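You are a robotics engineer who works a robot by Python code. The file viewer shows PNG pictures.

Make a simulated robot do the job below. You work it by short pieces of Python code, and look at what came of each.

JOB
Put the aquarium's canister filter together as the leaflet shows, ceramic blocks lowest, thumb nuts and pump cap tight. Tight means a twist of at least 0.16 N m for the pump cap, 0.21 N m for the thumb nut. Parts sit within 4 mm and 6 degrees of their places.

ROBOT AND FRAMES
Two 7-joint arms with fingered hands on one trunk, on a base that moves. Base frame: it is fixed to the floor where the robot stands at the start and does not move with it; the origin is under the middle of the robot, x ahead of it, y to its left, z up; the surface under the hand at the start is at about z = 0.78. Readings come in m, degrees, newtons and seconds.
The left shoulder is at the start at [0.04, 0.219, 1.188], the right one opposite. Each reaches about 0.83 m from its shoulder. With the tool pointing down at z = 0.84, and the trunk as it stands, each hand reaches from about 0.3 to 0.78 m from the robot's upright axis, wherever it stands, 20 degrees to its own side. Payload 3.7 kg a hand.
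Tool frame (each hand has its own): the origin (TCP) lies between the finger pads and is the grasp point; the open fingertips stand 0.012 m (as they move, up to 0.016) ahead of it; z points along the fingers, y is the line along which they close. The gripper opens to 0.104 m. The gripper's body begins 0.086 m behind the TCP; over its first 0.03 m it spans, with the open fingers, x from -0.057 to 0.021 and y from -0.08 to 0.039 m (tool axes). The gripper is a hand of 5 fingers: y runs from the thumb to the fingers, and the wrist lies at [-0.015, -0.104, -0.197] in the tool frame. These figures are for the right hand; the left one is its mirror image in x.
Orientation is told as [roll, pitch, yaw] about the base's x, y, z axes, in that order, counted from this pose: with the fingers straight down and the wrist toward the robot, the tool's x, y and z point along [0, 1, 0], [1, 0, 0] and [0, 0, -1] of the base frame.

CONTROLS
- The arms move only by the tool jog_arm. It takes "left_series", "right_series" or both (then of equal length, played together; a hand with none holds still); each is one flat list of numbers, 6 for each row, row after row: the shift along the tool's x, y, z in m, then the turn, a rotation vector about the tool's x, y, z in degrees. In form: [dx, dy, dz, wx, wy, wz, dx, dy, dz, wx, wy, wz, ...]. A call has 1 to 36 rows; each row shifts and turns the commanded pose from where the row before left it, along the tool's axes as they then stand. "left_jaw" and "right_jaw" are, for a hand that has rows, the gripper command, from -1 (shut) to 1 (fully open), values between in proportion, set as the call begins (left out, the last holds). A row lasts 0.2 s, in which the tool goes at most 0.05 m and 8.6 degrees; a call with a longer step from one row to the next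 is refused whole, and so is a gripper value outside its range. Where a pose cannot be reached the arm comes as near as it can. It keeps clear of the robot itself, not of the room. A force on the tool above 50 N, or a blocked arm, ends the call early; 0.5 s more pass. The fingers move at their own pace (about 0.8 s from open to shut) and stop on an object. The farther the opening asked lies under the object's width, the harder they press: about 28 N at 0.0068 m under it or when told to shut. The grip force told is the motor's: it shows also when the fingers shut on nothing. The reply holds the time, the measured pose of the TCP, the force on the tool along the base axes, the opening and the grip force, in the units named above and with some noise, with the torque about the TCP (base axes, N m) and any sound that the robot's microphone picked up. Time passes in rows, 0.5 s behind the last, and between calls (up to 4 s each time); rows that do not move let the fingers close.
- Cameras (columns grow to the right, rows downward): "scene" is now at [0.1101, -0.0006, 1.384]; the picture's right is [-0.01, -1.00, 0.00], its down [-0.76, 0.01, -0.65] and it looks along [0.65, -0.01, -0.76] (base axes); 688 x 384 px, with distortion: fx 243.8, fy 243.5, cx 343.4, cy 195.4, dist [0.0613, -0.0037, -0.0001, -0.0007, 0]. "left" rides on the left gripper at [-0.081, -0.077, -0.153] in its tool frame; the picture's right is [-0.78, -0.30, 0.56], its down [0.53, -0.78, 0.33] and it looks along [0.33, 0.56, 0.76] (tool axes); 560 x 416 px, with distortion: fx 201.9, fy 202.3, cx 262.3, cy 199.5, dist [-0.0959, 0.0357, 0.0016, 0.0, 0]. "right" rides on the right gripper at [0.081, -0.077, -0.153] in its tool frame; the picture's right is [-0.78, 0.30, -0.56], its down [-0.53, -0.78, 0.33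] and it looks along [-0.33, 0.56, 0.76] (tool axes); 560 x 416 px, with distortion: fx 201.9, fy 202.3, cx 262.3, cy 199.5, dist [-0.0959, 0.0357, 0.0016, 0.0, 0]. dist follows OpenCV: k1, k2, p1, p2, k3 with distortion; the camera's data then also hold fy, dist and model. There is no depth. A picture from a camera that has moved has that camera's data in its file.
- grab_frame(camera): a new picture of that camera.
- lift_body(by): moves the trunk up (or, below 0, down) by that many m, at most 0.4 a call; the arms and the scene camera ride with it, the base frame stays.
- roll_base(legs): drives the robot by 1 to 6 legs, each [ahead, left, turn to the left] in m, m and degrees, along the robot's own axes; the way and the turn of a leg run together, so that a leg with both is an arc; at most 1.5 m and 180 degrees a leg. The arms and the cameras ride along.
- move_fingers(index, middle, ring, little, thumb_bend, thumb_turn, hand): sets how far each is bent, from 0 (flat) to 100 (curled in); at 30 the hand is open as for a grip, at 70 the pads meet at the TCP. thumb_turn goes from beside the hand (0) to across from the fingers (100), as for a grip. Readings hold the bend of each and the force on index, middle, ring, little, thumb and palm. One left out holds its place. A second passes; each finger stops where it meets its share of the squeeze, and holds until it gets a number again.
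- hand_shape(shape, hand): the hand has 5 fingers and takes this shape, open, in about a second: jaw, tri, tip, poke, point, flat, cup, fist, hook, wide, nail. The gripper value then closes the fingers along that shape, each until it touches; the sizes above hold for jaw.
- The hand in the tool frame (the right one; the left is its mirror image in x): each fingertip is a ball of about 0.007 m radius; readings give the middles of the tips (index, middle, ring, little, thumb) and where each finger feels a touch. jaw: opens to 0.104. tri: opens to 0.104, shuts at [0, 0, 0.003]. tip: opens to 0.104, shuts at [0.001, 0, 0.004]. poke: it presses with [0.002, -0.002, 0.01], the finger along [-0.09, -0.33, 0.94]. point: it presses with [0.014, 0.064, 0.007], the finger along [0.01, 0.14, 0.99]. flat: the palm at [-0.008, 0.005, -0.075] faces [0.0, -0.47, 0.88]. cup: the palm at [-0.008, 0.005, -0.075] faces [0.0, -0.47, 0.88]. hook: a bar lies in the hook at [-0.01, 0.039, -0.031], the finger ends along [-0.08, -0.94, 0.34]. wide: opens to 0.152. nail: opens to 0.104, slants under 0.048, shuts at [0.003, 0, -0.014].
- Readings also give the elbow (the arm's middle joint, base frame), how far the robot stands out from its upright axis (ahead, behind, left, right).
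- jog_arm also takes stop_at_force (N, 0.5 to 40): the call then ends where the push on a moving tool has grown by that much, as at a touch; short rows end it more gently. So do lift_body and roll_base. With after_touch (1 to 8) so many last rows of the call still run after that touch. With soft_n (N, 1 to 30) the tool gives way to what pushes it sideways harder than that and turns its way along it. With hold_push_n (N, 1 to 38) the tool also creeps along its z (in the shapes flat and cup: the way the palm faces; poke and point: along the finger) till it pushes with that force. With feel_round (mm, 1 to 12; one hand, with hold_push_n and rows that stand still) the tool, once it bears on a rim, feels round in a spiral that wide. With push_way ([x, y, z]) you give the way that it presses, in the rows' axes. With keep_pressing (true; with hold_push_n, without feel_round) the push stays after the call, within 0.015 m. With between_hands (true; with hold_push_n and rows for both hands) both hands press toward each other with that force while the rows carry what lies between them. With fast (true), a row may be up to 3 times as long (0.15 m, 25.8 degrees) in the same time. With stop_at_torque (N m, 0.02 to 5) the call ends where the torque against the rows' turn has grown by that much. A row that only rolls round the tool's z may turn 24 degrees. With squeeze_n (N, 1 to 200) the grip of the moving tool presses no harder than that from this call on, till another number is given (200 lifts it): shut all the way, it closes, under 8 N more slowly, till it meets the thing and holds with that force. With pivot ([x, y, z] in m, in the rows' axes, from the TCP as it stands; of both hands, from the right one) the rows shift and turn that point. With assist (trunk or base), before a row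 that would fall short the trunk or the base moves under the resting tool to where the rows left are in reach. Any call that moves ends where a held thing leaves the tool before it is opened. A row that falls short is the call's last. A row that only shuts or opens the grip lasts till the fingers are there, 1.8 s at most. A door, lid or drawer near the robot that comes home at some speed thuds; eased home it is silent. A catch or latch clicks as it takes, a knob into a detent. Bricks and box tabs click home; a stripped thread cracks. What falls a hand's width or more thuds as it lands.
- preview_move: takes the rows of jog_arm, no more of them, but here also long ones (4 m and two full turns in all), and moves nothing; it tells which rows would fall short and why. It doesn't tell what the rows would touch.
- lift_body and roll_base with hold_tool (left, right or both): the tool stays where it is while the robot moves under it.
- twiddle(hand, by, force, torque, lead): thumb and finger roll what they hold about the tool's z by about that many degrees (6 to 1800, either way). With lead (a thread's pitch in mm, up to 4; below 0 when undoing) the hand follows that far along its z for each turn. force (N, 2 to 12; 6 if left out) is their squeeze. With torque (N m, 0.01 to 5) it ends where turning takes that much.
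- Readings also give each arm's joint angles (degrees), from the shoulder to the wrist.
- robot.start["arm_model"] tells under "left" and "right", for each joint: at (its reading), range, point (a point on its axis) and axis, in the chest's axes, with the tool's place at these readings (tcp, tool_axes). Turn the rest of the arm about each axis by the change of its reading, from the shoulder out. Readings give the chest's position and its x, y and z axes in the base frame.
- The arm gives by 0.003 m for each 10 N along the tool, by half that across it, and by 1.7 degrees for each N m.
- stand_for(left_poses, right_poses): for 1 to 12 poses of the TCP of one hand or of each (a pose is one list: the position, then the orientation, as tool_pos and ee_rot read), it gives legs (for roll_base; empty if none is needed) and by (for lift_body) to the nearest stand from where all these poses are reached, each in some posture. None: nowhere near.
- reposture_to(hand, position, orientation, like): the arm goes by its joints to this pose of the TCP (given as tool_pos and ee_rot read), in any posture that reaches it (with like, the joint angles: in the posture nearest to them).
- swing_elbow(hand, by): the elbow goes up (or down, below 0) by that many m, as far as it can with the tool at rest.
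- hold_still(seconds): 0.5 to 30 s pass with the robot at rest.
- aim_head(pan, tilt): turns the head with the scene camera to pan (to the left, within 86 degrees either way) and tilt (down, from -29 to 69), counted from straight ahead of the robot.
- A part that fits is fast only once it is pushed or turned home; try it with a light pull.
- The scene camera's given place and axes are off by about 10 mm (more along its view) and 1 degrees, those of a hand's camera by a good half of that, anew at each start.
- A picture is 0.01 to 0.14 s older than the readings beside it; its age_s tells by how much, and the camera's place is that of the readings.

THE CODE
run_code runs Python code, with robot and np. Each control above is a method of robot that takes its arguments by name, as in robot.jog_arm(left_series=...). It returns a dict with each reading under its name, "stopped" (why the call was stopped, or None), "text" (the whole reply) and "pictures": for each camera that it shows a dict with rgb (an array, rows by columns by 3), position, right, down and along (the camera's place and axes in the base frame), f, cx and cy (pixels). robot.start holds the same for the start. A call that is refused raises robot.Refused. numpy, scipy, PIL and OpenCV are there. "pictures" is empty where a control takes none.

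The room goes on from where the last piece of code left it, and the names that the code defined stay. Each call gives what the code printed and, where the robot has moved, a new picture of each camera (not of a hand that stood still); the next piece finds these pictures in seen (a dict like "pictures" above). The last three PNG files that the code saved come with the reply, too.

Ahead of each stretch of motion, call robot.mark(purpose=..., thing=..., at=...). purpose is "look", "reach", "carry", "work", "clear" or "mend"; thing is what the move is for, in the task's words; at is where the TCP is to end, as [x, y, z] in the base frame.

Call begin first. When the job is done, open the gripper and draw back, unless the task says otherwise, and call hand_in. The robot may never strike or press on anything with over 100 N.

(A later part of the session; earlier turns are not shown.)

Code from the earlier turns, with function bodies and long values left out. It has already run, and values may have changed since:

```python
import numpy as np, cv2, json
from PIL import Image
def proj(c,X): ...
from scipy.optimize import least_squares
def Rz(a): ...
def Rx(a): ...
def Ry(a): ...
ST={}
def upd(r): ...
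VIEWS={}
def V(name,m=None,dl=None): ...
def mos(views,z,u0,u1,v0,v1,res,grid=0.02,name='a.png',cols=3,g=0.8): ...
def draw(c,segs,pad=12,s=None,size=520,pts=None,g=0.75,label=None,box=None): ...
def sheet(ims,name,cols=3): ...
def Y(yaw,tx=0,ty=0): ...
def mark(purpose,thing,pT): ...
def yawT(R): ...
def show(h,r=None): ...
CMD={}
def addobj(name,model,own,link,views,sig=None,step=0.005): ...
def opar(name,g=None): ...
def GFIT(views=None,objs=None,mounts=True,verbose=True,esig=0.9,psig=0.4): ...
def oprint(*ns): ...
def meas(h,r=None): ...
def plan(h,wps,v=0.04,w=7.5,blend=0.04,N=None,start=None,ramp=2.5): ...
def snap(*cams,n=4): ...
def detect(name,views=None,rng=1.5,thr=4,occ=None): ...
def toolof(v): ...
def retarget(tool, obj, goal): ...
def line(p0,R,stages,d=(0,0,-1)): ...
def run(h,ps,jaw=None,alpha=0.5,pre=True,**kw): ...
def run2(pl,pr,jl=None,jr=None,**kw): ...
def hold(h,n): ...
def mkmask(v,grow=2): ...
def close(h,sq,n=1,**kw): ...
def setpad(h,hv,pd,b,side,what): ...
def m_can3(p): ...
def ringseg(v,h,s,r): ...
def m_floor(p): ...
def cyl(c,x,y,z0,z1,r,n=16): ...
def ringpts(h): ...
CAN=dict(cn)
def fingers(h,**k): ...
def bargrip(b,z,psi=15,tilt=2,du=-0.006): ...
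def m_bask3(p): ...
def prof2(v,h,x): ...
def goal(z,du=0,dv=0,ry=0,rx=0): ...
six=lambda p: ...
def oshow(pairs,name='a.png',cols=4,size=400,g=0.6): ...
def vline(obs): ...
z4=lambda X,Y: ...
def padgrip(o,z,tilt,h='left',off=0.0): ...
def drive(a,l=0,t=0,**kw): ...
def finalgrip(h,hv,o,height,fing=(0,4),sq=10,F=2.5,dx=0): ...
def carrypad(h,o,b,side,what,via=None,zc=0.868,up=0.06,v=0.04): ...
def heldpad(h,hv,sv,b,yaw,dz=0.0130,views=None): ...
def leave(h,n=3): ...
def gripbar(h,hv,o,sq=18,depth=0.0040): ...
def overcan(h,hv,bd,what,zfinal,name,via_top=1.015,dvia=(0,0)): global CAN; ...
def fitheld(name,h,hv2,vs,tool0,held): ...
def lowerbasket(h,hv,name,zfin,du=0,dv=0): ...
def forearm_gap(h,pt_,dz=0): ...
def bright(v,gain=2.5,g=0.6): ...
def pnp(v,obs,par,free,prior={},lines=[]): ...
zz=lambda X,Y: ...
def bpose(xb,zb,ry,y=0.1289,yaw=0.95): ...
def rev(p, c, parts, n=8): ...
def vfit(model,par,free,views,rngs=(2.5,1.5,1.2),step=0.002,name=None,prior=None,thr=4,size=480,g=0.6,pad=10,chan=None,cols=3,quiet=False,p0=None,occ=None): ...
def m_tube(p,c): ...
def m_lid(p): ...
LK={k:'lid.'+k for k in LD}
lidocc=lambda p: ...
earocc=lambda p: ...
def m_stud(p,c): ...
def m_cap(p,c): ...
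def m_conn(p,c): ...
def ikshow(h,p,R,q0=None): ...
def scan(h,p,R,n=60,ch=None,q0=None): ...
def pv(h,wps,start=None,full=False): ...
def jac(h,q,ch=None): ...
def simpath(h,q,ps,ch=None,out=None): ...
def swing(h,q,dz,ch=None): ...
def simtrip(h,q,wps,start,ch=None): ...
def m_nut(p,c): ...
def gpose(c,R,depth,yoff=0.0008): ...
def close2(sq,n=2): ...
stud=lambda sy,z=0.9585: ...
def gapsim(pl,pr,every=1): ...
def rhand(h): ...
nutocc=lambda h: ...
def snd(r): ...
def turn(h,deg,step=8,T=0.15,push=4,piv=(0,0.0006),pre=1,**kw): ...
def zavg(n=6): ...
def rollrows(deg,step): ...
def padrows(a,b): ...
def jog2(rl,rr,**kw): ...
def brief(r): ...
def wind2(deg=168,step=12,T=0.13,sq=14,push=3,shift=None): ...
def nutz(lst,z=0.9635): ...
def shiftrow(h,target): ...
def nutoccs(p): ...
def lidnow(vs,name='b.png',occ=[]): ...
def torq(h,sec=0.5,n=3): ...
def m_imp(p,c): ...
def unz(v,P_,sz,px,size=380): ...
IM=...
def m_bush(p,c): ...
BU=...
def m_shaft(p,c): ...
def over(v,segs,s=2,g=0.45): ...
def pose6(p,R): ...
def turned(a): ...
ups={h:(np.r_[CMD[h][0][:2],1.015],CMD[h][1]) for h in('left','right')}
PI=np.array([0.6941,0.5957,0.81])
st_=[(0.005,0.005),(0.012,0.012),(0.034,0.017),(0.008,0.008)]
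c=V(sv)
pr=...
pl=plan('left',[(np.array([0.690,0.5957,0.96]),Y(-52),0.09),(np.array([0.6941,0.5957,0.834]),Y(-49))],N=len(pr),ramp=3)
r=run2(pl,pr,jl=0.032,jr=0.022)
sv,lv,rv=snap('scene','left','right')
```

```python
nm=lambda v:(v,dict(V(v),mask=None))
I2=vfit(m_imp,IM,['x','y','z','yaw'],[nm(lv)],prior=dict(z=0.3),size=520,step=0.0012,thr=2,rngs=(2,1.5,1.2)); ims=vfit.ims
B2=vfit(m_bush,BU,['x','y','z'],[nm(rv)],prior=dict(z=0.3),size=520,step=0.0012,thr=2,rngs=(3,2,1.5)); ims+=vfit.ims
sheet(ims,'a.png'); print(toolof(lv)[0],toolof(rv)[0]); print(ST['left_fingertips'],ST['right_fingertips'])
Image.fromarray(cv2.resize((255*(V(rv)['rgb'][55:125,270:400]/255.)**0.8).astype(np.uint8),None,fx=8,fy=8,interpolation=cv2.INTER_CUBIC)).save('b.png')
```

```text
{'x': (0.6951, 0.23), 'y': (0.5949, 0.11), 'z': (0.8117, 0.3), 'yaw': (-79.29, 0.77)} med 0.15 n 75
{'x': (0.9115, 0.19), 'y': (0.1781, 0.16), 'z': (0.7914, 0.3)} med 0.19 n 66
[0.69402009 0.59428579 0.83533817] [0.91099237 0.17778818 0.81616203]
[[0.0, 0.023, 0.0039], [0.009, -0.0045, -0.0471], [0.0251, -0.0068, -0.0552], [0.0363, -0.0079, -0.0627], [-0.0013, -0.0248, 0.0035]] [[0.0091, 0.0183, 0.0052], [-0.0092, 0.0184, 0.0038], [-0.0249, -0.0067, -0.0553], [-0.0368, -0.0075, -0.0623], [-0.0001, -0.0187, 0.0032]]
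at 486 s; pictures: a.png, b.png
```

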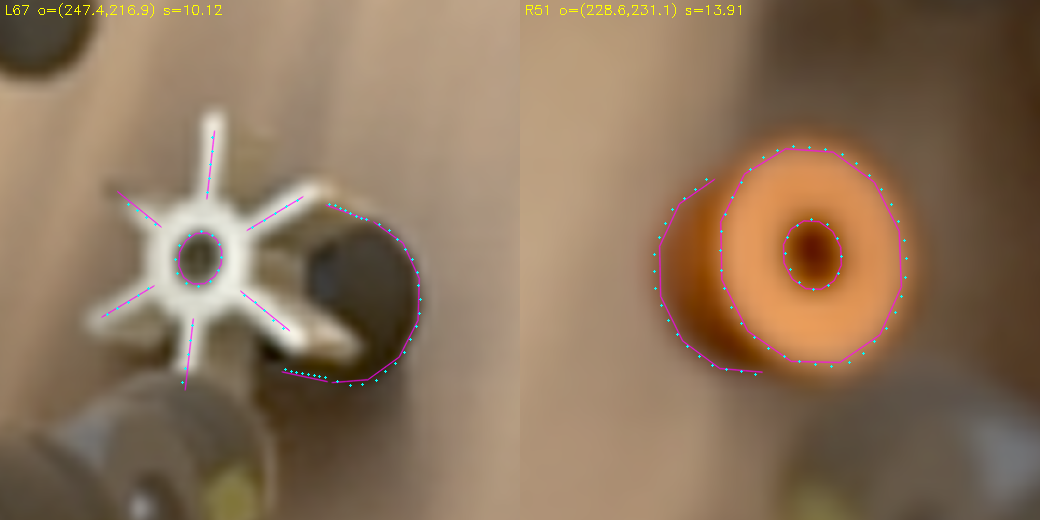

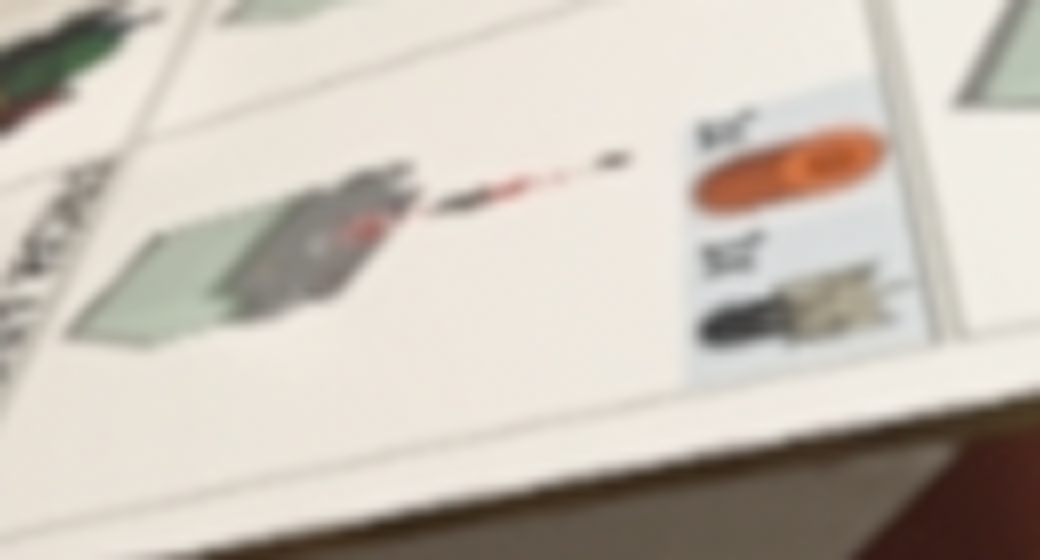

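```python
CMD['left']=toolof(lv); CMD['right']=toolof(rv)
RL,RR_=Y(-49.2),Y(90)
gl=gpose([0.6948,0.5952,0.8117],RL,0.0048,yoff=-0.0004)-RL@[-0.0004,0,0]; gr=np.array([0.9114,0.1779,0.796])-RR_@[0,0.001,0]
pl=plan('left',[(gl+[0,0,0.017],RL,0.004),(gl,RL)],N=7,ramp=2); pr=plan('right',[(gr+[0,0,0.012],RR_,0.004),(gr,RR_)],N=6,ramp=1.5); pr+=line(gr,RR_,[(0.007,0.0009)])
r=run2(pl,pr,stop_at_force=2.0)
sv,lv,rv=snap('scene','left','right')
B3=vfit(m_bush,B2,['x','y','z'],[nm(rv)],prior=dict(z=0.3),size=520,step=0.0012,thr=2,rngs=(3,2,1.5),pad=25); ims=vfit.ims
I3=vfit(m_imp,I2,['x','y','z','yaw'],[nm(lv)],prior=dict(z=0.3),size=520,step=0.0012,thr=2,rngs=(2,1.5,1.2),pad=25); ims+=vfit.ims; sheet(ims,'a.png')
for v,o in((lv,I3),(rv,B3)):
    tp,tR=toolof(v); print(tR.T@(np.array([o['x'],o['y'],o['z']])-tp))
```

```text
left t 488.9 p [0.6954 0.5964 0.8084] rpy [ -0.3  -0.2 -48.9] F [-0.3 -0.   0.8] M [0. 0. 0.] w 0.0314 g 0.0 ff [0.1, 0.0, 0.0, 0.1, 0.0, 0.1] bend [57.0, 93.0, 95.0, 97.0, 58.0, 100.0]
   q [48.4, 61.8, -64.4, 80.5, 107.3, -53.4, -62.7] elbow [0.354 0.672 1.089] chest [0.3191 0.1566 1.1909] stopped: stopped in row 12 (right hand): the force on the tool changed by as much as was asked; the commanded pose now lies on the row's line, as far along as the tool got
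    right_touch : [None, None, None, None, [0.0037, -0.0222, 0.0118]]
    left joints allow a turn about the tool's z of : [120.0, -210.0]
    right joints allow a turn about the tool's z of : [170.0, -20.0]
    stopped in row 12 (right hand) : the force on the tool changed by as much as was asked; the commanded pose now lies on the row's line, as far along as the tool got
   err mm [ 0.1  1.1 -1.9] deg [-0.36  0.05  0.22]
right t 488.9 p [0.9122 0.1757 0.7917] rpy [-0.   0.2 89.9] F [-0.7  0.3  0.5] M [-0.05 -0.04 -0.01] w 0.0211 g 0.0 ff [0.0, 0.0, 0.1, 0.0, 0.7, 0.1] bend [62.0, 62.0, 95.0, 96.0, 62.0, 100.0]
   q [62.1, 26.6, -73.4, 53.2, 101.2, -56.8, -63.1] elbow [ 0.695 -0.097  1.06 ] chest [0.3191 0.1566 1.1909] stopped: stopped in row 12 (right hand): the force on the tool changed by as much as was asked; the commanded pose now lies on the row's line, as far along as the tool got
   err mm [ 0.5 -0.7  3. ] deg [-0.18 -0.03 -0.02]
views ['S66', 'L68', 'R52']
{'x': (0.911, 0.2), 'y': (0.1784, 0.18), 'z': (0.7915, 0.3)} med 0.2 n 66
{'x': (0.6939, 0.24), 'y': (0.5966, 0.1), 'z': (0.8118, 0.29), 'yaw': (-78.99, 0.67)} med 0.12 n 76
[-0.00090904 -0.00165731 -0.00270311]
[0.00054756 0.00145738 0.00089503]
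at 489 s; pictures: scene, right, left, a.png
```

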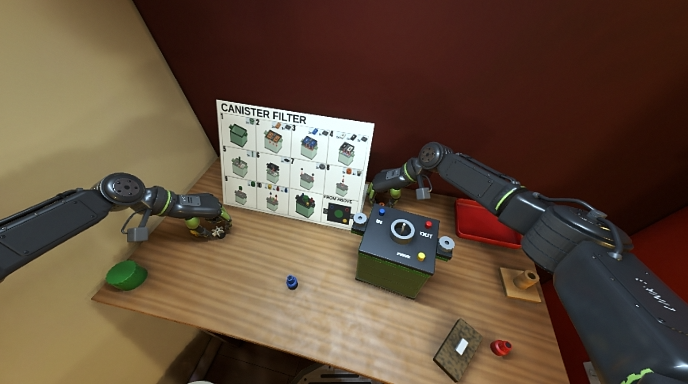

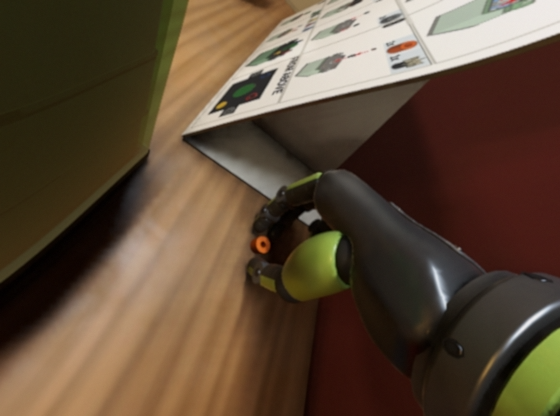

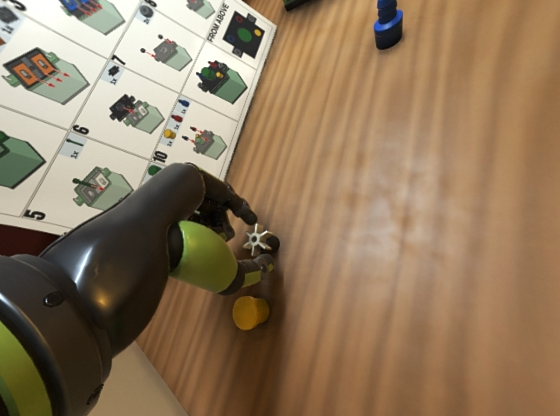

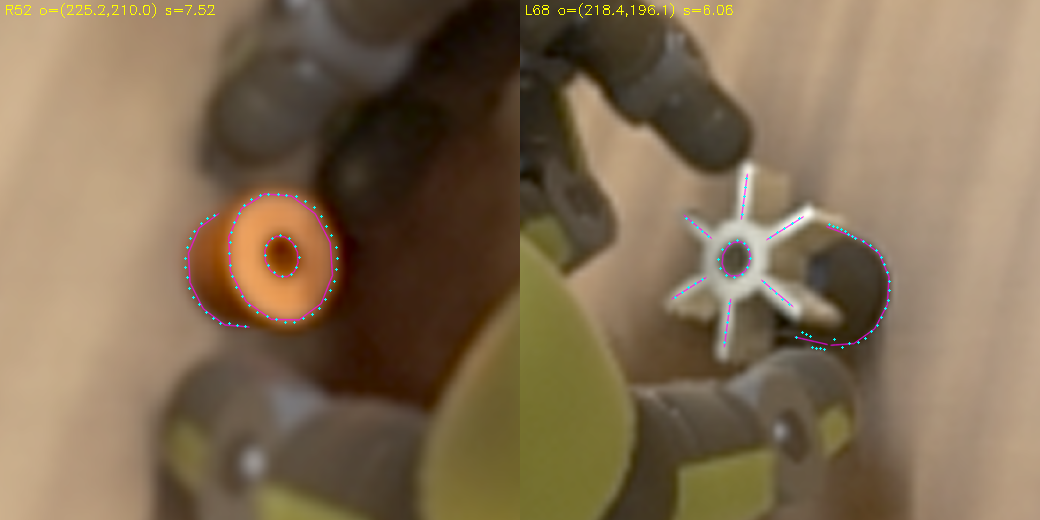

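```python
r=jog2([np.r_[-0.0003,-0.0008,-0.0012,0,0,0],np.zeros(6)],[np.zeros(6),np.zeros(6)],left_jaw=-1.0,right_jaw=-1.0,squeeze_n=7)
r=close2(7,2)
sv,lv,rv=snap('scene','left','right')
B3=vfit(m_bush,B2,['x','y','z'],[nm(rv)],prior=dict(z=0.3),size=520,step=0.0012,thr=2,rngs=(3,2,1.5),pad=25); ims=vfit.ims
I3=vfit(m_imp,dict(I3,rx=0,ry=0),['x','y','z','yaw','rx','ry'],[nm(lv)],prior=dict(z=0.3),size=520,step=0.0012,thr=2,rngs=(2,1.5,1.2),pad=25); ims+=vfit.ims; sheet(ims,'a.png')
for v,o in((lv,I3),(rv,B3)):
    tp,tR=toolof(v); print(tR.T@(np.array([o['x'],o['y'],o['z']])-tp))
```

```text
left t 491.3 p [0.6955 0.5968 0.8099] rpy [ -0.3  -0.2 -48.9] F [ 0.5  0.2 -0.6] M [ 0.    0.02 -0.01] w 0.0088 g 6.7 ff [5.9, 0.0, 0.0, 0.1, 5.5, 0.0] bend [68.0, 100.0, 100.0, 100.0, 67.0, 100.0]
   q [48.5, 61.9, -64.4, 80.7, 107.3, -53.4, -62.6] elbow [0.352 0.672 1.092] chest [0.3192 0.1567 1.1909] stopped: None
    left_mean force : [0.11, 0.01, 0.06]
    left_touch : [[-0.0002, 0.0084, 0.0038], None, None, None, [-0.0005, -0.0074, 0.0027]]
    right_mean force : [0.04, -0.12, 0.62]
    right_touch : [[0.0061, 0.0061, 0.004], [-0.0059, 0.0063, 0.0041], None, None, [0.0002, -0.0059, 0.0039]]
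    left joints allow a turn about the tool's z of : [120.0, -210.0]
    right joints allow a turn about the tool's z of : [170.0, -20.0]
right t 491.3 p [0.9118 0.1754 0.7921] rpy [ 0.   0.1 89.9] F [-0.3 -0.   0.2] M [ 0.01 -0.01  0.  ] w 0.0048 g 7.1 ff [3.8, 3.0, 0.1, 0.1, 7.0, 0.0] bend [68.0, 68.0, 100.0, 100.0, 68.0, 100.0]
   q [62.0, 26.9, -73.4, 53.7, 101.1, -56.7, -62.9] elbow [ 0.697 -0.101  1.058] chest [0.3192 0.1567 1.1909] stopped: None
[[-0.001, 0.0095, 0.004], [0.0085, -0.0033, -0.0578], [0.0246, -0.0058, -0.065], [0.0363, -0.0064, -0.0696], [0.0003, -0.0104, 0.0026]] [[0.0096, 0.0086, 0.0042], [-0.0092, 0.01, 0.0036], [-0.0251, -0.0049, -0.065], [-0.0367, -0.0059, -0.0694], [-0.0007, -0.011, 0.0025]]
views ['S67', 'L69', 'R53']
{'x': (0.9126, 0.21), 'y': (0.1765, 0.21), 'z': (0.7914, 0.3)} med 0.22 n 55
{'x': (0.695, 0.32), 'y': (0.5964, 0.23), 'z': (0.8119, 0.3), 'yaw': (-77.81, 1.29), 'rx': (1.28, 0.61), 'ry': (2.18, 0.73)} med 0.29 n 61
[ 0.00026331 -0.00011928 -0.00121886]
[-0.00033392  0.00187916  0.00081739]
at 491 s; pictures: scene, right, left, a.png
```

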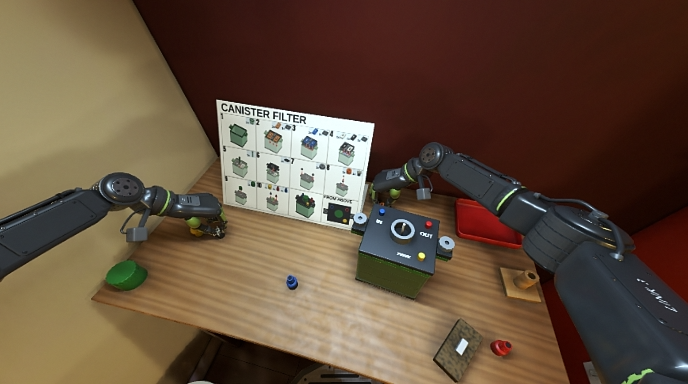

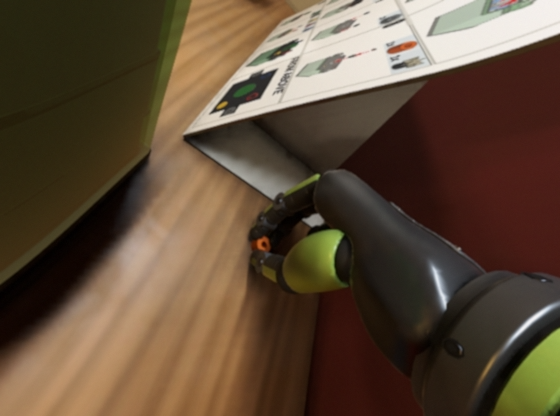

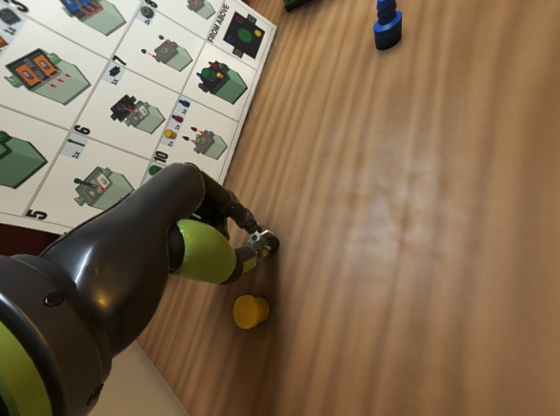

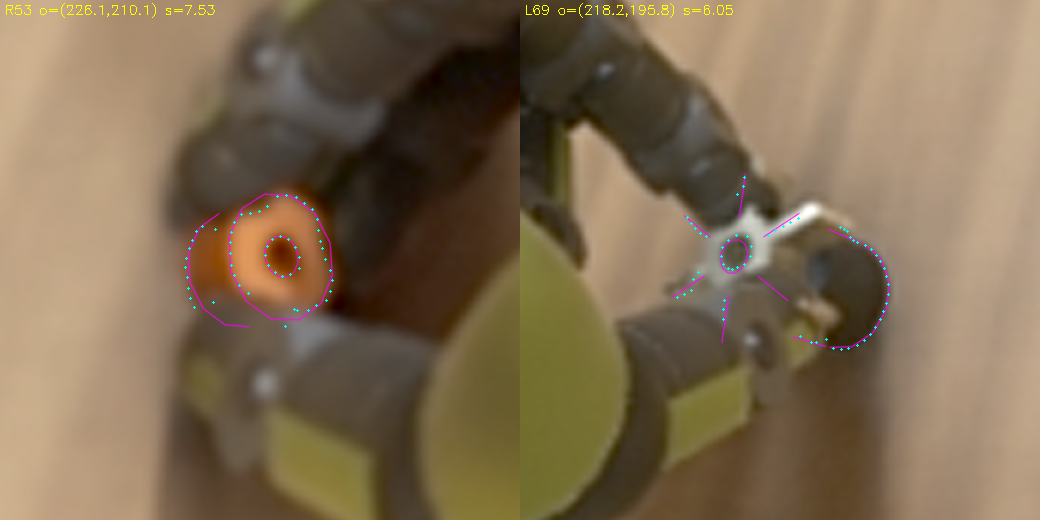

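```python
o=opar('onL3'); CAN.update(x=o['x'],y=o['y'],yaw=o['yaw']); CT=np.array([o['x'],o['y'],0.9845])
CMD['left']=toolof(lv); CMD['right']=toolof(rv)
pl=line(*CMD['left'],[(0.003,0.003),(0.007,0.007)],d=(0,0,1)); pr=line(*CMD['right'],[(0.003,0.003),(0.007,0.007)],d=(0,0,1))
pr+=plan('right',[(np.array([0.911,0.174,0.818]),Y(90),0.008),(np.array([0.911,0.148,0.86]),Y(90),0.03),(np.array([0.905,0.13,1.0]),Y(88),0.07),(np.array([0.77,-0.04,1.0]),Y(80))],N=22,ramp=3,start=pr[-1])
pl+=plan('left',[(np.array([0.695,0.596,0.98]),Y(-49),0.12),(CT+[-0.003,0.05,0.062],Y(-55),0.04),(CT+[0,0,0.055],Y(-55),0.01),(CT+[0,0,0.037],Y(-55))],N=22,ramp=3,start=pl[-1],v=0.035)
gapsim(pl,pr,2)
mark('carry','impeller',CT-[0,0,0.009])
r=run2(pl,pr); snd(r)
sv,lv,rv=snap('scene','left','right')
```

```text
[0.695 0.596 0.814] [0.912 0.175 0.795] gap 0.475 elb [0.36 0.67 1.09] [ 0.7  -0.1   1.06] [ 49  62 -64  80 107 -54 -63] [ 62  26 -73  53 101 -57 -63]
[0.695 0.596 0.826] [0.912 0.175 0.806] gap 0.475 elb [0.35 0.68 1.09] [ 0.7  -0.1   1.07] [ 50  63 -64  82 107 -55 -61] [ 63  27 -73  55 101 -58 -62]
[0.695 0.596 0.87 ] [0.911 0.166 0.832] gap 0.483 elb [0.35 0.68 1.11] [ 0.7  -0.12  1.08] [ 54  65 -63  86 107 -59 -57] [ 65  31 -73  60 101 -59 -59]
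[0.695 0.59  0.934] [0.91  0.148 0.87 ] gap 0.495 elb [0.34 0.69 1.13] [ 0.7  -0.14  1.09] [ 60  68 -61  91 106 -65 -50] [ 68  35 -73  65 102 -62 -56]
[0.698 0.544 0.979] [0.909 0.141 0.911] gap 0.46 elb [0.35 0.69 1.14] [ 0.7  -0.15  1.11] [ 65  67 -61  99 103 -67 -38] [ 71  38 -72  70 102 -65 -51]
[0.701 0.482 0.998] [0.906 0.134 0.952] gap 0.406 elb [0.38 0.68 1.14] [ 0.7  -0.17  1.13] [ 69  62 -62 106  99 -68 -26] [ 75  40 -71  73 103 -68 -47]
[0.705 0.418 1.008] [0.892 0.115 0.986] gap 0.357 elb [0.41 0.67 1.14] [ 0.69 -0.19  1.14] [ 71  56 -64 112  93 -68 -14] [ 77  45 -70  80 104 -71 -43]
[0.708 0.354 1.018] [0.868 0.084 1.   ] gap 0.314 elb [0.46 0.65 1.14] [ 0.67 -0.23  1.15] [ 74  47 -66 114  87 -69  -3] [ 77  53 -69  89 104 -70 -39]
[0.712 0.289 1.029] [0.842 0.051 1.   ] gap 0.273 elb [0.5  0.62 1.14] [ 0.64 -0.26  1.15] [ 78  37 -68 115  82 -70   7] [ 75  61 -68  97 105 -69 -37]
[0.715 0.225 1.039] [0.816 0.018 1.   ] gap 0.233 elb [0.55 0.57 1.15] [ 0.61 -0.29  1.16] [ 80  26 -70 112  78 -72  15] [ 73  69 -68 104 107 -67 -37]
[0.719 0.16  1.044] [ 0.79  -0.015  1.   ] gap 0.194 elb [0.58 0.52 1.16] [ 0.57 -0.32  1.17] [ 83  15 -72 107  75 -72  20] [ 71  77 -67 110 110 -65 -38]
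[0.721 0.126 1.027] [ 0.772 -0.037  1.   ] gap 0.174 elb [0.59 0.49 1.15] [ 0.55 -0.33  1.18] [ 82  10 -75 104  71 -71  23] [ 70  83 -67 113 112 -64 -40]
[0.721 0.126 1.022] [ 0.77 -0.04  1.  ] gap 0.175 elb [0.59 0.49 1.15] [ 0.54 -0.33  1.18] [ 81  10 -76 104  70 -70  23] [ 69  84 -67 114 112 -64 -41]
left t 497.2 p [0.7195 0.1253 1.0189] rpy [  0.1  -0.1 -55. ] F [-0.1  0.4 -1.2] M [ 0.01 -0.02  0.  ] w 0.0083 g 7.2 ff [7.0, 0.0, 0.0, 0.1, 6.6, 0.1] bend [69.0, 100.0, 100.0, 100.0, 67.0, 100.0]
   q [80.5, 10.4, -75.2, 105.1, 69.6, -70.7, 23.3] elbow [0.59  0.494 1.145] chest [0.32   0.1534 1.1915] stopped: None
    left_touch : [[-0.0011, 0.008, 0.0041], None, None, None, [-0.0007, -0.0076, 0.002]]
    right_touch : [[0.0045, 0.0064, 0.004], [-0.0066, 0.0062, 0.0046], None, None, [0.0, -0.0047, 0.0028]]
    left joints allow a turn about the tool's z of : [120.0, -130.0]
    right joints allow a turn about the tool's z of : [170.0, -160.0]
   err mm [-1.  -0.8 -2. ] deg [ 0.03 -0.11 -0.02]
right t 497.2 p [ 0.7701 -0.0412  0.9992] rpy [ 0.1 -0.3 80.2] F [-0.8  0.1  1.1] M [-0.02 -0.01  0.04] w 0.0047 g 7.5 ff [4.0, 3.4, 0.0, 0.1, 6.4, 0.0] bend [68.0, 68.0, 100.0, 100.0, 68.0, 100.0]
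   q [67.7, 83.8, -64.8, 113.9, 112.3, -64.0, -40.5] elbow [ 0.543 -0.334  1.181] chest [0.32   0.1534 1.1915] stopped: None
   err mm [ 0.2 -0.8 -0.6] deg [0.33 0.09 0.27]
views ['S68', 'L70', 'R54']
at 497 s; pictures: scene, right, left
```

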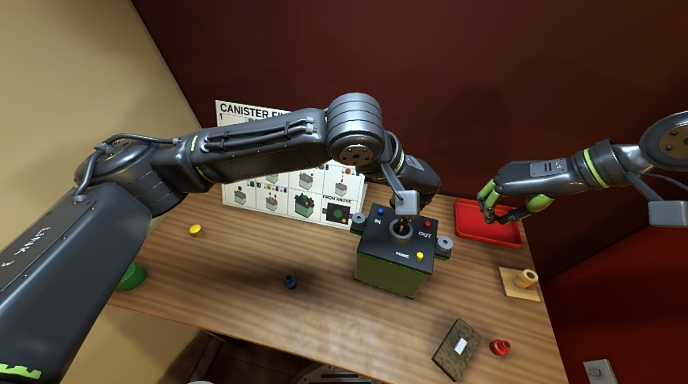

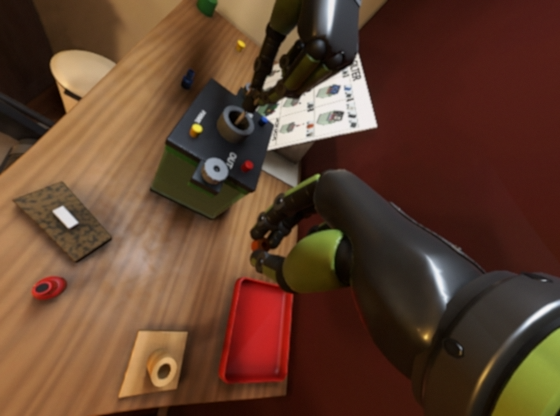

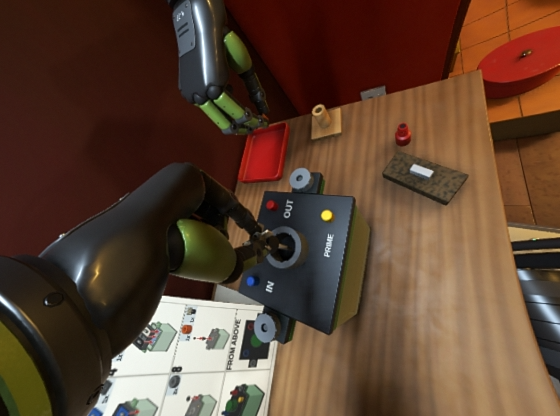

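```python
def impocc(h): 
    tp,tR=meas(h); return np.array([[0.017*np.cos(a),0.017*np.sin(a),z] for a in np.arange(0,6.28,0.5) for z in(-0.003,0.03)])@tR.T+tp
for rg in(2,1.5,1.2):
    detect('onL3',[sv,lv,rv],rng=rg,occ=nutoccs(opar('onL3'))+[impocc('left')]); GFIT(verbose=False)
oprint('onL3'); print([VIEWS[v]['dl'].round(2) for v in (sv,lv,rv)]); o=opar('onL3'); CT=np.array([o['x'],o['y'],0.9845])
tp,tR=toolof(lv); top=tp+tR@[0,0,-0.0012]; print('expected top',top)
cl_,cr_=snap('left','right',n=12)
for a_,b_ in((cl_,lv),(cr_,rv)): print(V(a_)['position']-V(b_)['position'])
for rg in(2,1.5,1.2):
    detect('onL3',[cl_,cr_],rng=rg,occ=nutoccs(opar('onL3'))+[impocc('left')]); GFIT(verbose=False)
ie=dict(IM,x=top[0],y=top[1],z=top[2],yaw=-79-6,rx=0,ry=0)
ims=[]
for v in(cl_,cr_):
    c=V(v); sg=m_imp(ie,c)[0]+cyl(c,CT[0],CT[1],0.96,0.9845,0.0025)
    m=proj(c,(CT+[0,0,0.012])[None])[0]
    ims.append(draw(c,sg,size=700,g=0.4,box=(m[0],m[1],30),label=v)); ims.append(draw(c,[np.array([CT,CT+1e-5])],size=700,g=0.4,box=(m[0],m[1],30),label=v))
sheet(ims,'a.png',2)
```

```text
onL3 {'x': (0.721, 0.4), 'y': (0.1263, 0.4), 'yaw': (-4.28, 0.1)}
[array([-0.07, -0.03,  0.04, -0.  ,  0.01,  0.  ]), array([-0.16,  0.09, -0.12,  0.01,  0.01,  0.  ]), array([-0.12,  0.02, -0.13, -0.  ,  0.  ,  0.  ])]
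expected top [0.7202882  0.12594874 1.02139913]
views ['L71', 'R55']
[-0.00005453 -0.0001493  -0.00015507]
[ 0.00013895  0.00010203 -0.00002304]
at 497 s; pictures: a.png
```

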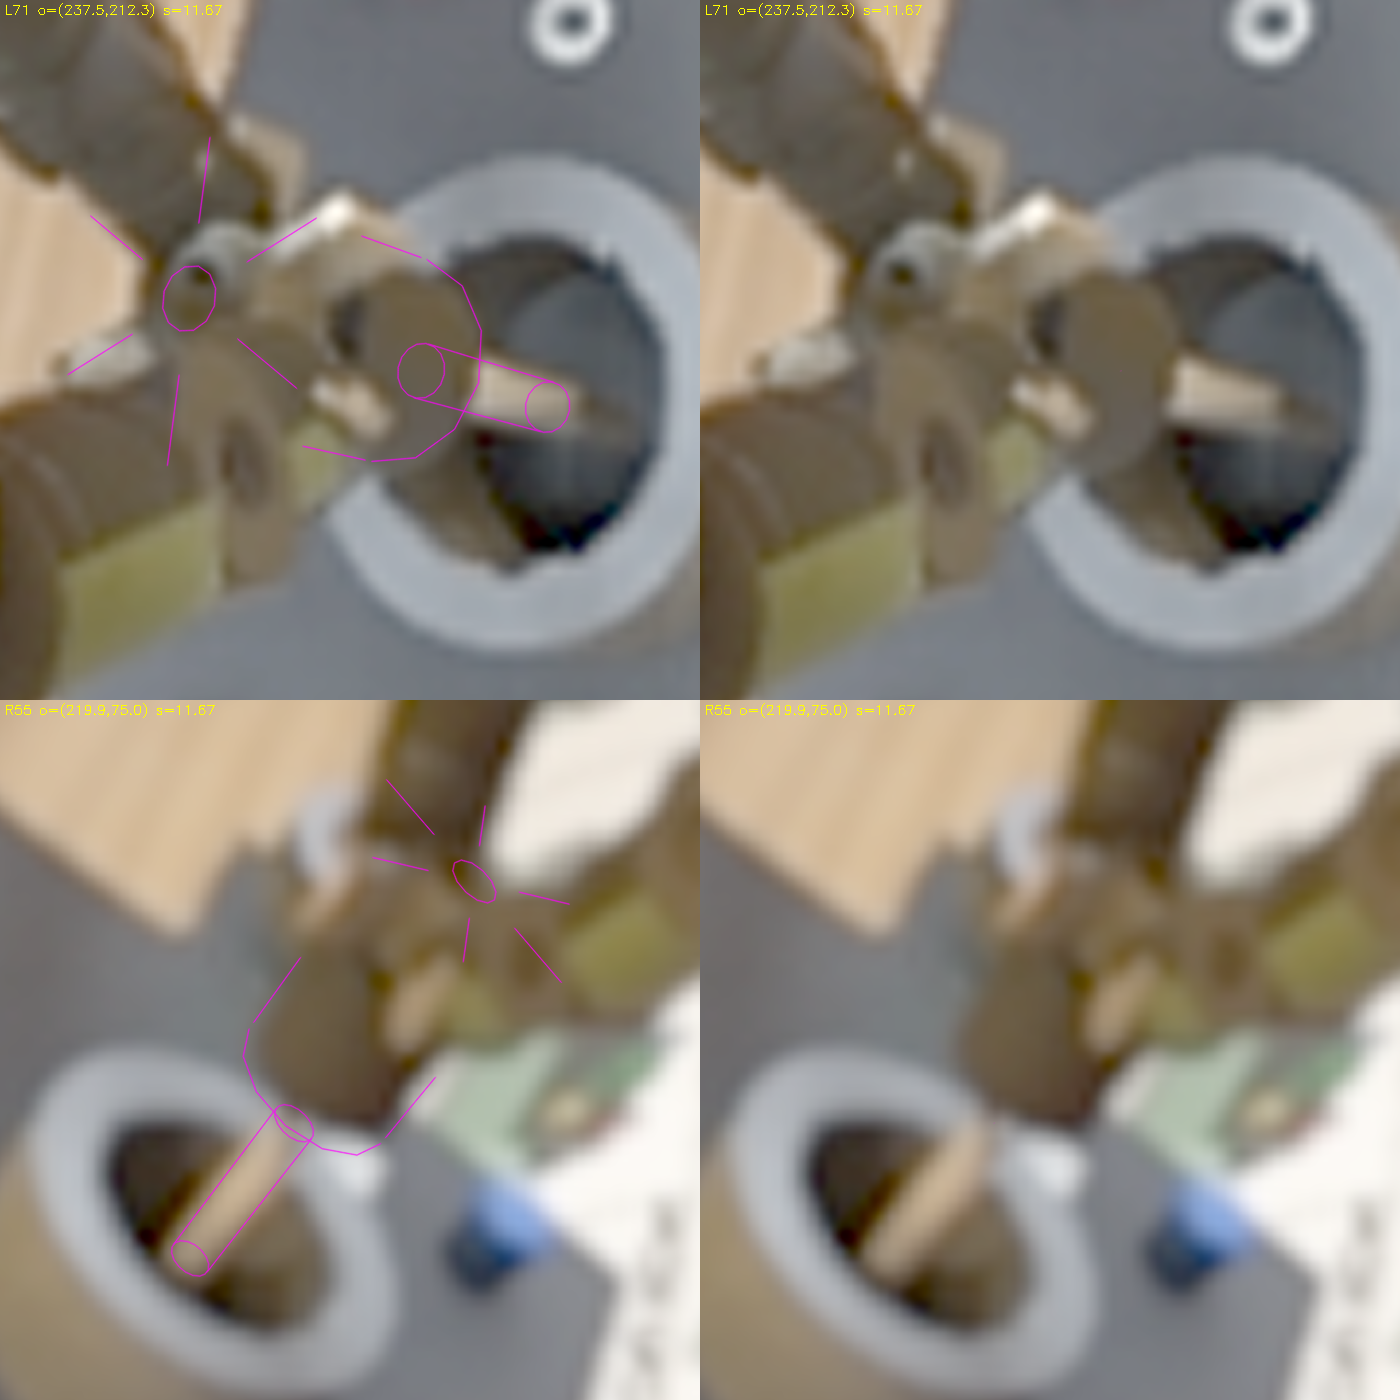

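```python
oL=np.array([237.5,212.3]); sL=11.67; oR=np.array([219.9,75.0])
def imp_pts(p):
    R=Ry(p['ry'])@Rx(p['rx'])@Rz(p['yaw']); t=np.array([p['x'],p['y'],p['z']])
    return np.array([[0.0148*np.cos(k*np.pi/3),0.0148*np.sin(k*np.pi/3),0] for k in range(6)])@R.T+t
print(((proj(V(cl_),imp_pts(ie))-oL)*sL).round())
def m_mag(p,c): return rev(p,c,[('S',p['rm'],-p['h']+0.001,-p['h']+0.010,0),('F',p['rm'],0,-p['h'],0)],n=8)
# top from vane tips (left view), bottom from the magnet's outline (both views)
obs={}
pp=(proj(V(cl_),imp_pts(ie))-oL)*sL
for px in((345,205),(60,368),(320,395)): obs[int(np.argmin(np.linalg.norm(pp-px,axis=1)))]=np.array(px)/sL+oL
f=lambda x:np.concatenate([proj(V(cl_),imp_pts(dict(ie,x=x[0]/1000,y=x[1]/1000,yaw=x[2],rx=4))[k:k+1])[0]-uv for k,uv in obs.items()])
s=least_squares(f,[ie['x']*1000,ie['y']*1000,ie['yaw']]); print('top',s.x,s.fun.round(2))
bot=vfit(m_mag,dict(x=ie['x'],y=ie['y']+0.0012,z=ie['z'],rm=0.0086,h=0.030,rx=0,ry=0),['x','y','z','rm'],[nm(cl_),nm(cr_)],prior=dict(z=0.5,rm=0.4),size=600,step=0.001,thr=1.2,rngs=(2,1.5,1.2),pad=14,g=0.4,name='a.png')
sh=vfit(lambda p,c:rev(p,c,[('S',p['r'],-0.02,-0.008,0)],n=4),dict(x=CT[0],y=CT[1],z=0.9845,r=0.0025),['x','y'],[nm(cl_),nm(cr_)],size=600,step=0.001,thr=2,rngs=(2,1.5),pad=14,g=0.4,name='b.png')
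```

```text
[[213. 115.]
 [ 78. 205.]
 [ 52. 385.]
 [164. 489.]
 [313. 401.]
 [335. 207.]]
top [719.46817412 125.10772102 -86.49570846] [ 0.52 -0.19 -0.36  0.19 -0.21 -0.01]
{'x': (0.7199, 0.15), 'y': (0.1272, 0.15), 'z': (1.0212, 0.26), 'rm': (0.0091, 0.12)} med 0.34 n 78
{'x': (0.7206, 0.17), 'y': (0.1263, 0.14)} med 0.11 n 48
at 497 s; pictures: a.png, b.png
```

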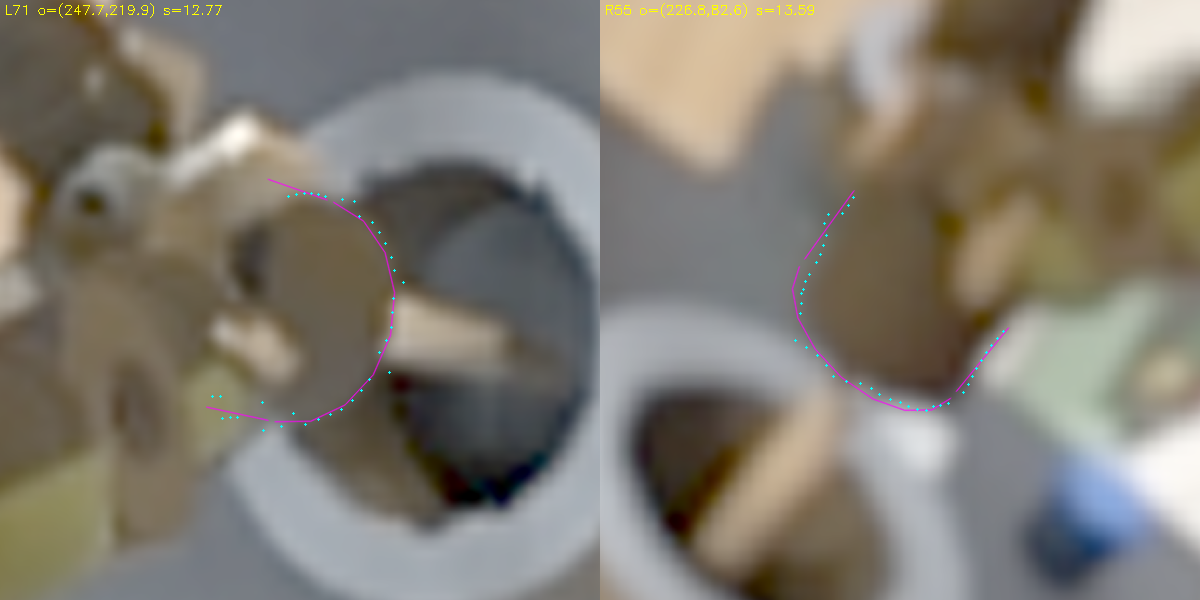

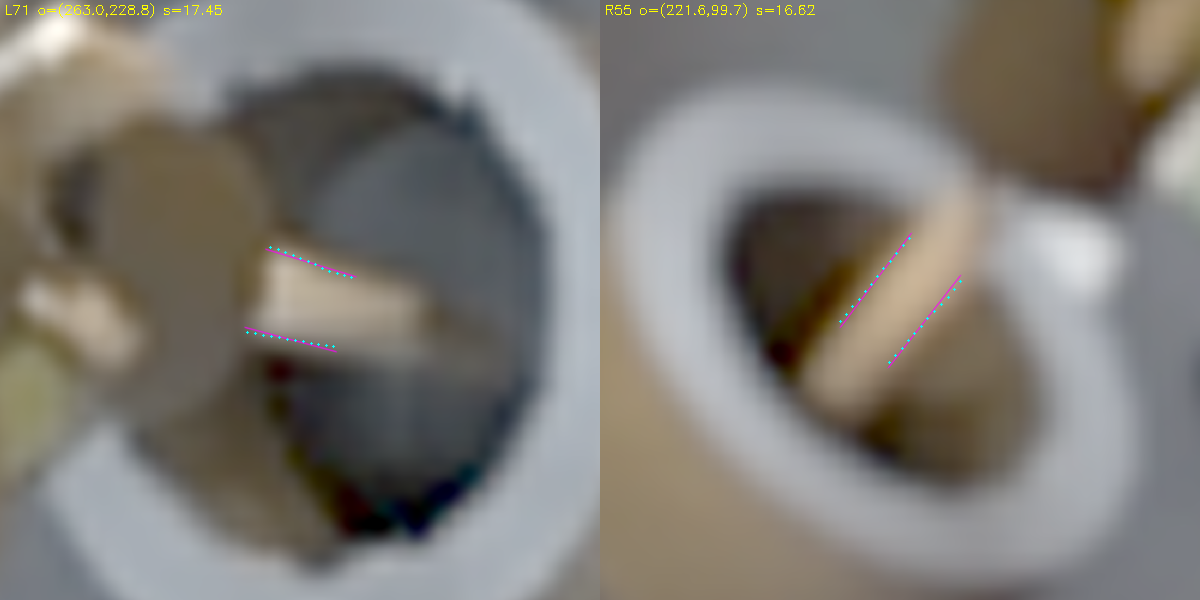

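```python
CMD['left']=toolof(cl_); tool0=CMD['left']; held=(np.array([0.7195,0.1251,1.0212]),Ry(-0.6)@Rx(4.0))
pt,Rt=retarget(tool0,held,(np.array([0.7207,0.1263,1.019]),np.eye(3))); print(pt,yawT(Rt))
ps=plan('left',[(pt,Rt)],N=4,ramp=1)+line(pt,Rt,[(0.010,0.001),(0.026,0.003),(0.010,0.0012)])
r=run('left',ps,stop_at_force=1.8); snd(r); print('impeller top',retarget(held,tool0,CMD['left'])[0])
sv,lv,rv=snap('scene','left','right',n=8)
def zoom2(P,views,hh=30,name='a.png',sg=None,g=0.4,size=600):
    ims=[]
    for v in views:
        c=V(v); m=proj(c,np.array(P)[None])[0]; ims.append(draw(c,sg(c) if sg else [np.array([P,np.array(P)+1e-5])],size=size,g=g,box=(m[0],m[1],hh),label=v))
    sheet(ims,name,len(ims))
zoom2(CT,[lv,rv])
```

```text
[0.72149517 0.12705586 1.01792464] [ -2.7  -2.9 -55. ]
left t 504.3 p [0.7211 0.1275 0.9743] rpy [ -2.6  -2.7 -54.9] F [-0.4 -0.4  0.9] M [0.01 0.   0.02] w 0.0057 g 7.1 ff [7.9, 0.0, 0.0, 0.0, 7.3, 0.0] bend [67.0, 100.0, 100.0, 100.0, 68.0, 100.0]
   q [73.5, 13.1, -77.1, 105.5, 65.2, -64.4, 21.4] elbow [0.574 0.503 1.109] chest [0.3199 0.1533 1.1915] stopped: stopped in row 32 (left hand): the force on the tool changed by as much as was asked; the commanded pose now lies on the row's line, as far along as the tool got
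    left_touch : [[-0.0011, 0.0083, 0.0046], None, None, None, [-0.0006, -0.0066, 0.0038]]
    right_touch : [[0.0048, 0.0046, 0.004], [-0.0061, 0.005, 0.0045], None, None, [-0.0003, -0.0061, 0.0033]]
    left joints allow a turn about the tool's z of : [130.0, -140.0]
    stopped in row 32 (left hand) : the force on the tool changed by as much as was asked; the commanded pose now lies on the row's line, as far along as the tool got
   err mm [-0.6 -0.   2.5] deg [0.22 0.09 0.05]
impeller top [0.72011259 0.12626381 0.97547308]
views ['S69', 'L72', 'R56']
at 504 s; pictures: scene, left, a.png
```

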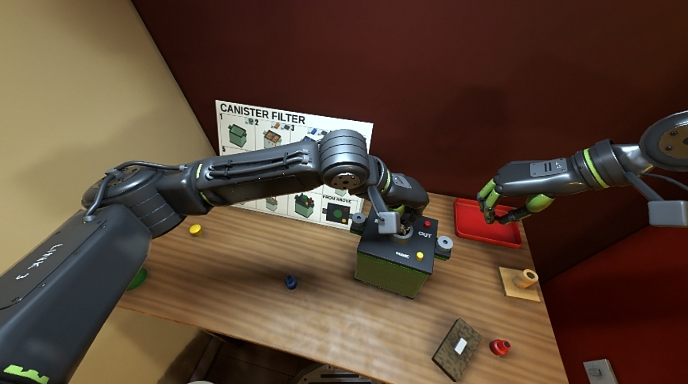

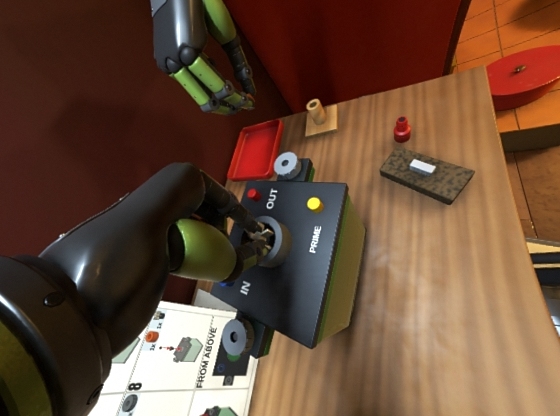

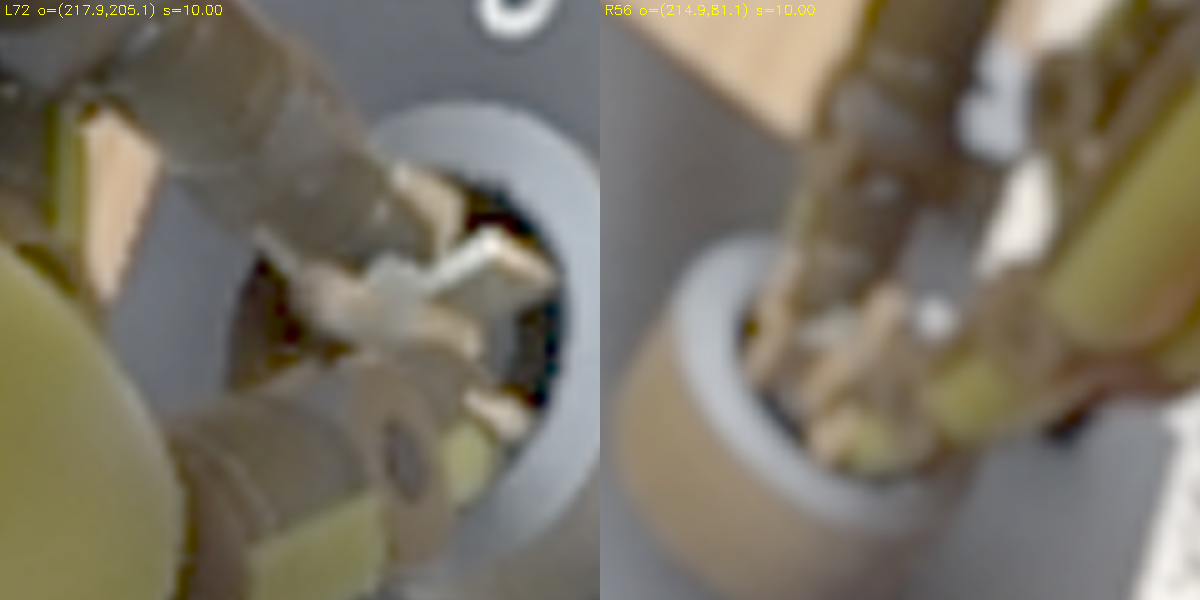

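```python
z0=meas('left')[0][2]
mark('work','impeller',CMD['left'][0])
r=upd(robot.jog_arm(left_series=[0.]*6*4,hold_push_n=5)); show('left',r); snd(r); print('sank',z0-meas('left')[0][2]); print(ST['left_fingertips'])
```

```text
left t 505.2 p [0.7213 0.1272 0.9739] rpy [ -2.5  -3.  -55.1] F [-0.1  1.5  5.9] M [-0.04 -0.03 -0.02] w 0.0059 g 6.6 ff [9.5, 0.0, 0.1, 0.1, 8.6, 0.0] bend [68.0, 100.0, 100.0, 100.0, 68.0, 100.0]
   q [73.3, 13.1, -77.1, 105.5, 65.0, -64.1, 21.3] elbow [0.573 0.507 1.103] chest [0.3194 0.1535 1.1915] stopped: None
    left_mean force : [-0.18, 0.31, 3.2]
    left_touch : [[-0.0006, 0.0078, 0.0058], None, None, None, [-0.0006, -0.007, 0.003]]
    right_mean force : [0.01, -0.11, -0.15]
    right_touch : [[0.0051, 0.0048, 0.0047], [-0.0056, 0.0052, 0.0037], None, None, [0.0002, -0.0069, 0.0028]]
    left joints allow a turn about the tool's z of : [130.0, -140.0]
sank 0.00013758394672946928
[[-0.0002, 0.0087, 0.0033], [0.0088, -0.0023, -0.0589], [0.0253, -0.0039, -0.0658], [0.0373, -0.0048, -0.0699], [-0.001, -0.0087, 0.0023]]
at 505 s; pictures: scene
```

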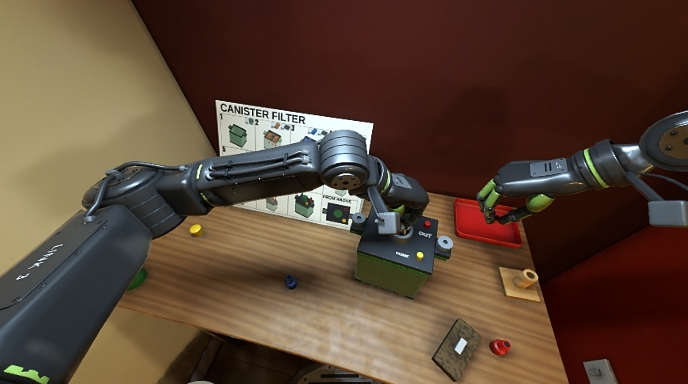

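```python
def wl(vw,uw):
    return [(np.array([[uw,vw,0.75],[uw,vw,1.4]]),(255,0,255)),(np.array([[0.486,0.775,0.781],[1.006,0.775,0.781]]),(0,255,255))]
ims=[over(v,wl(0.803,1.012)+[(np.array([[0.0,0.803,0.0],[0.6,0.803,0.0]]),(0,255,0))],s=2,g=0.55) for v in ('L55','R39','S64','R30')]
ims=[cv2.resize(i,None,fx=0.7,fy=0.7) for i in ims]; H_=max(i.shape[0] for i in ims); W_=max(i.shape[1] for i in ims)
sheet([np.pad(i,((0,H_-i.shape[0]),(0,W_-i.shape[1]),(0,0))) for i in ims],'a.png',2)
```

```text
at 505 s; pictures: a.png
```

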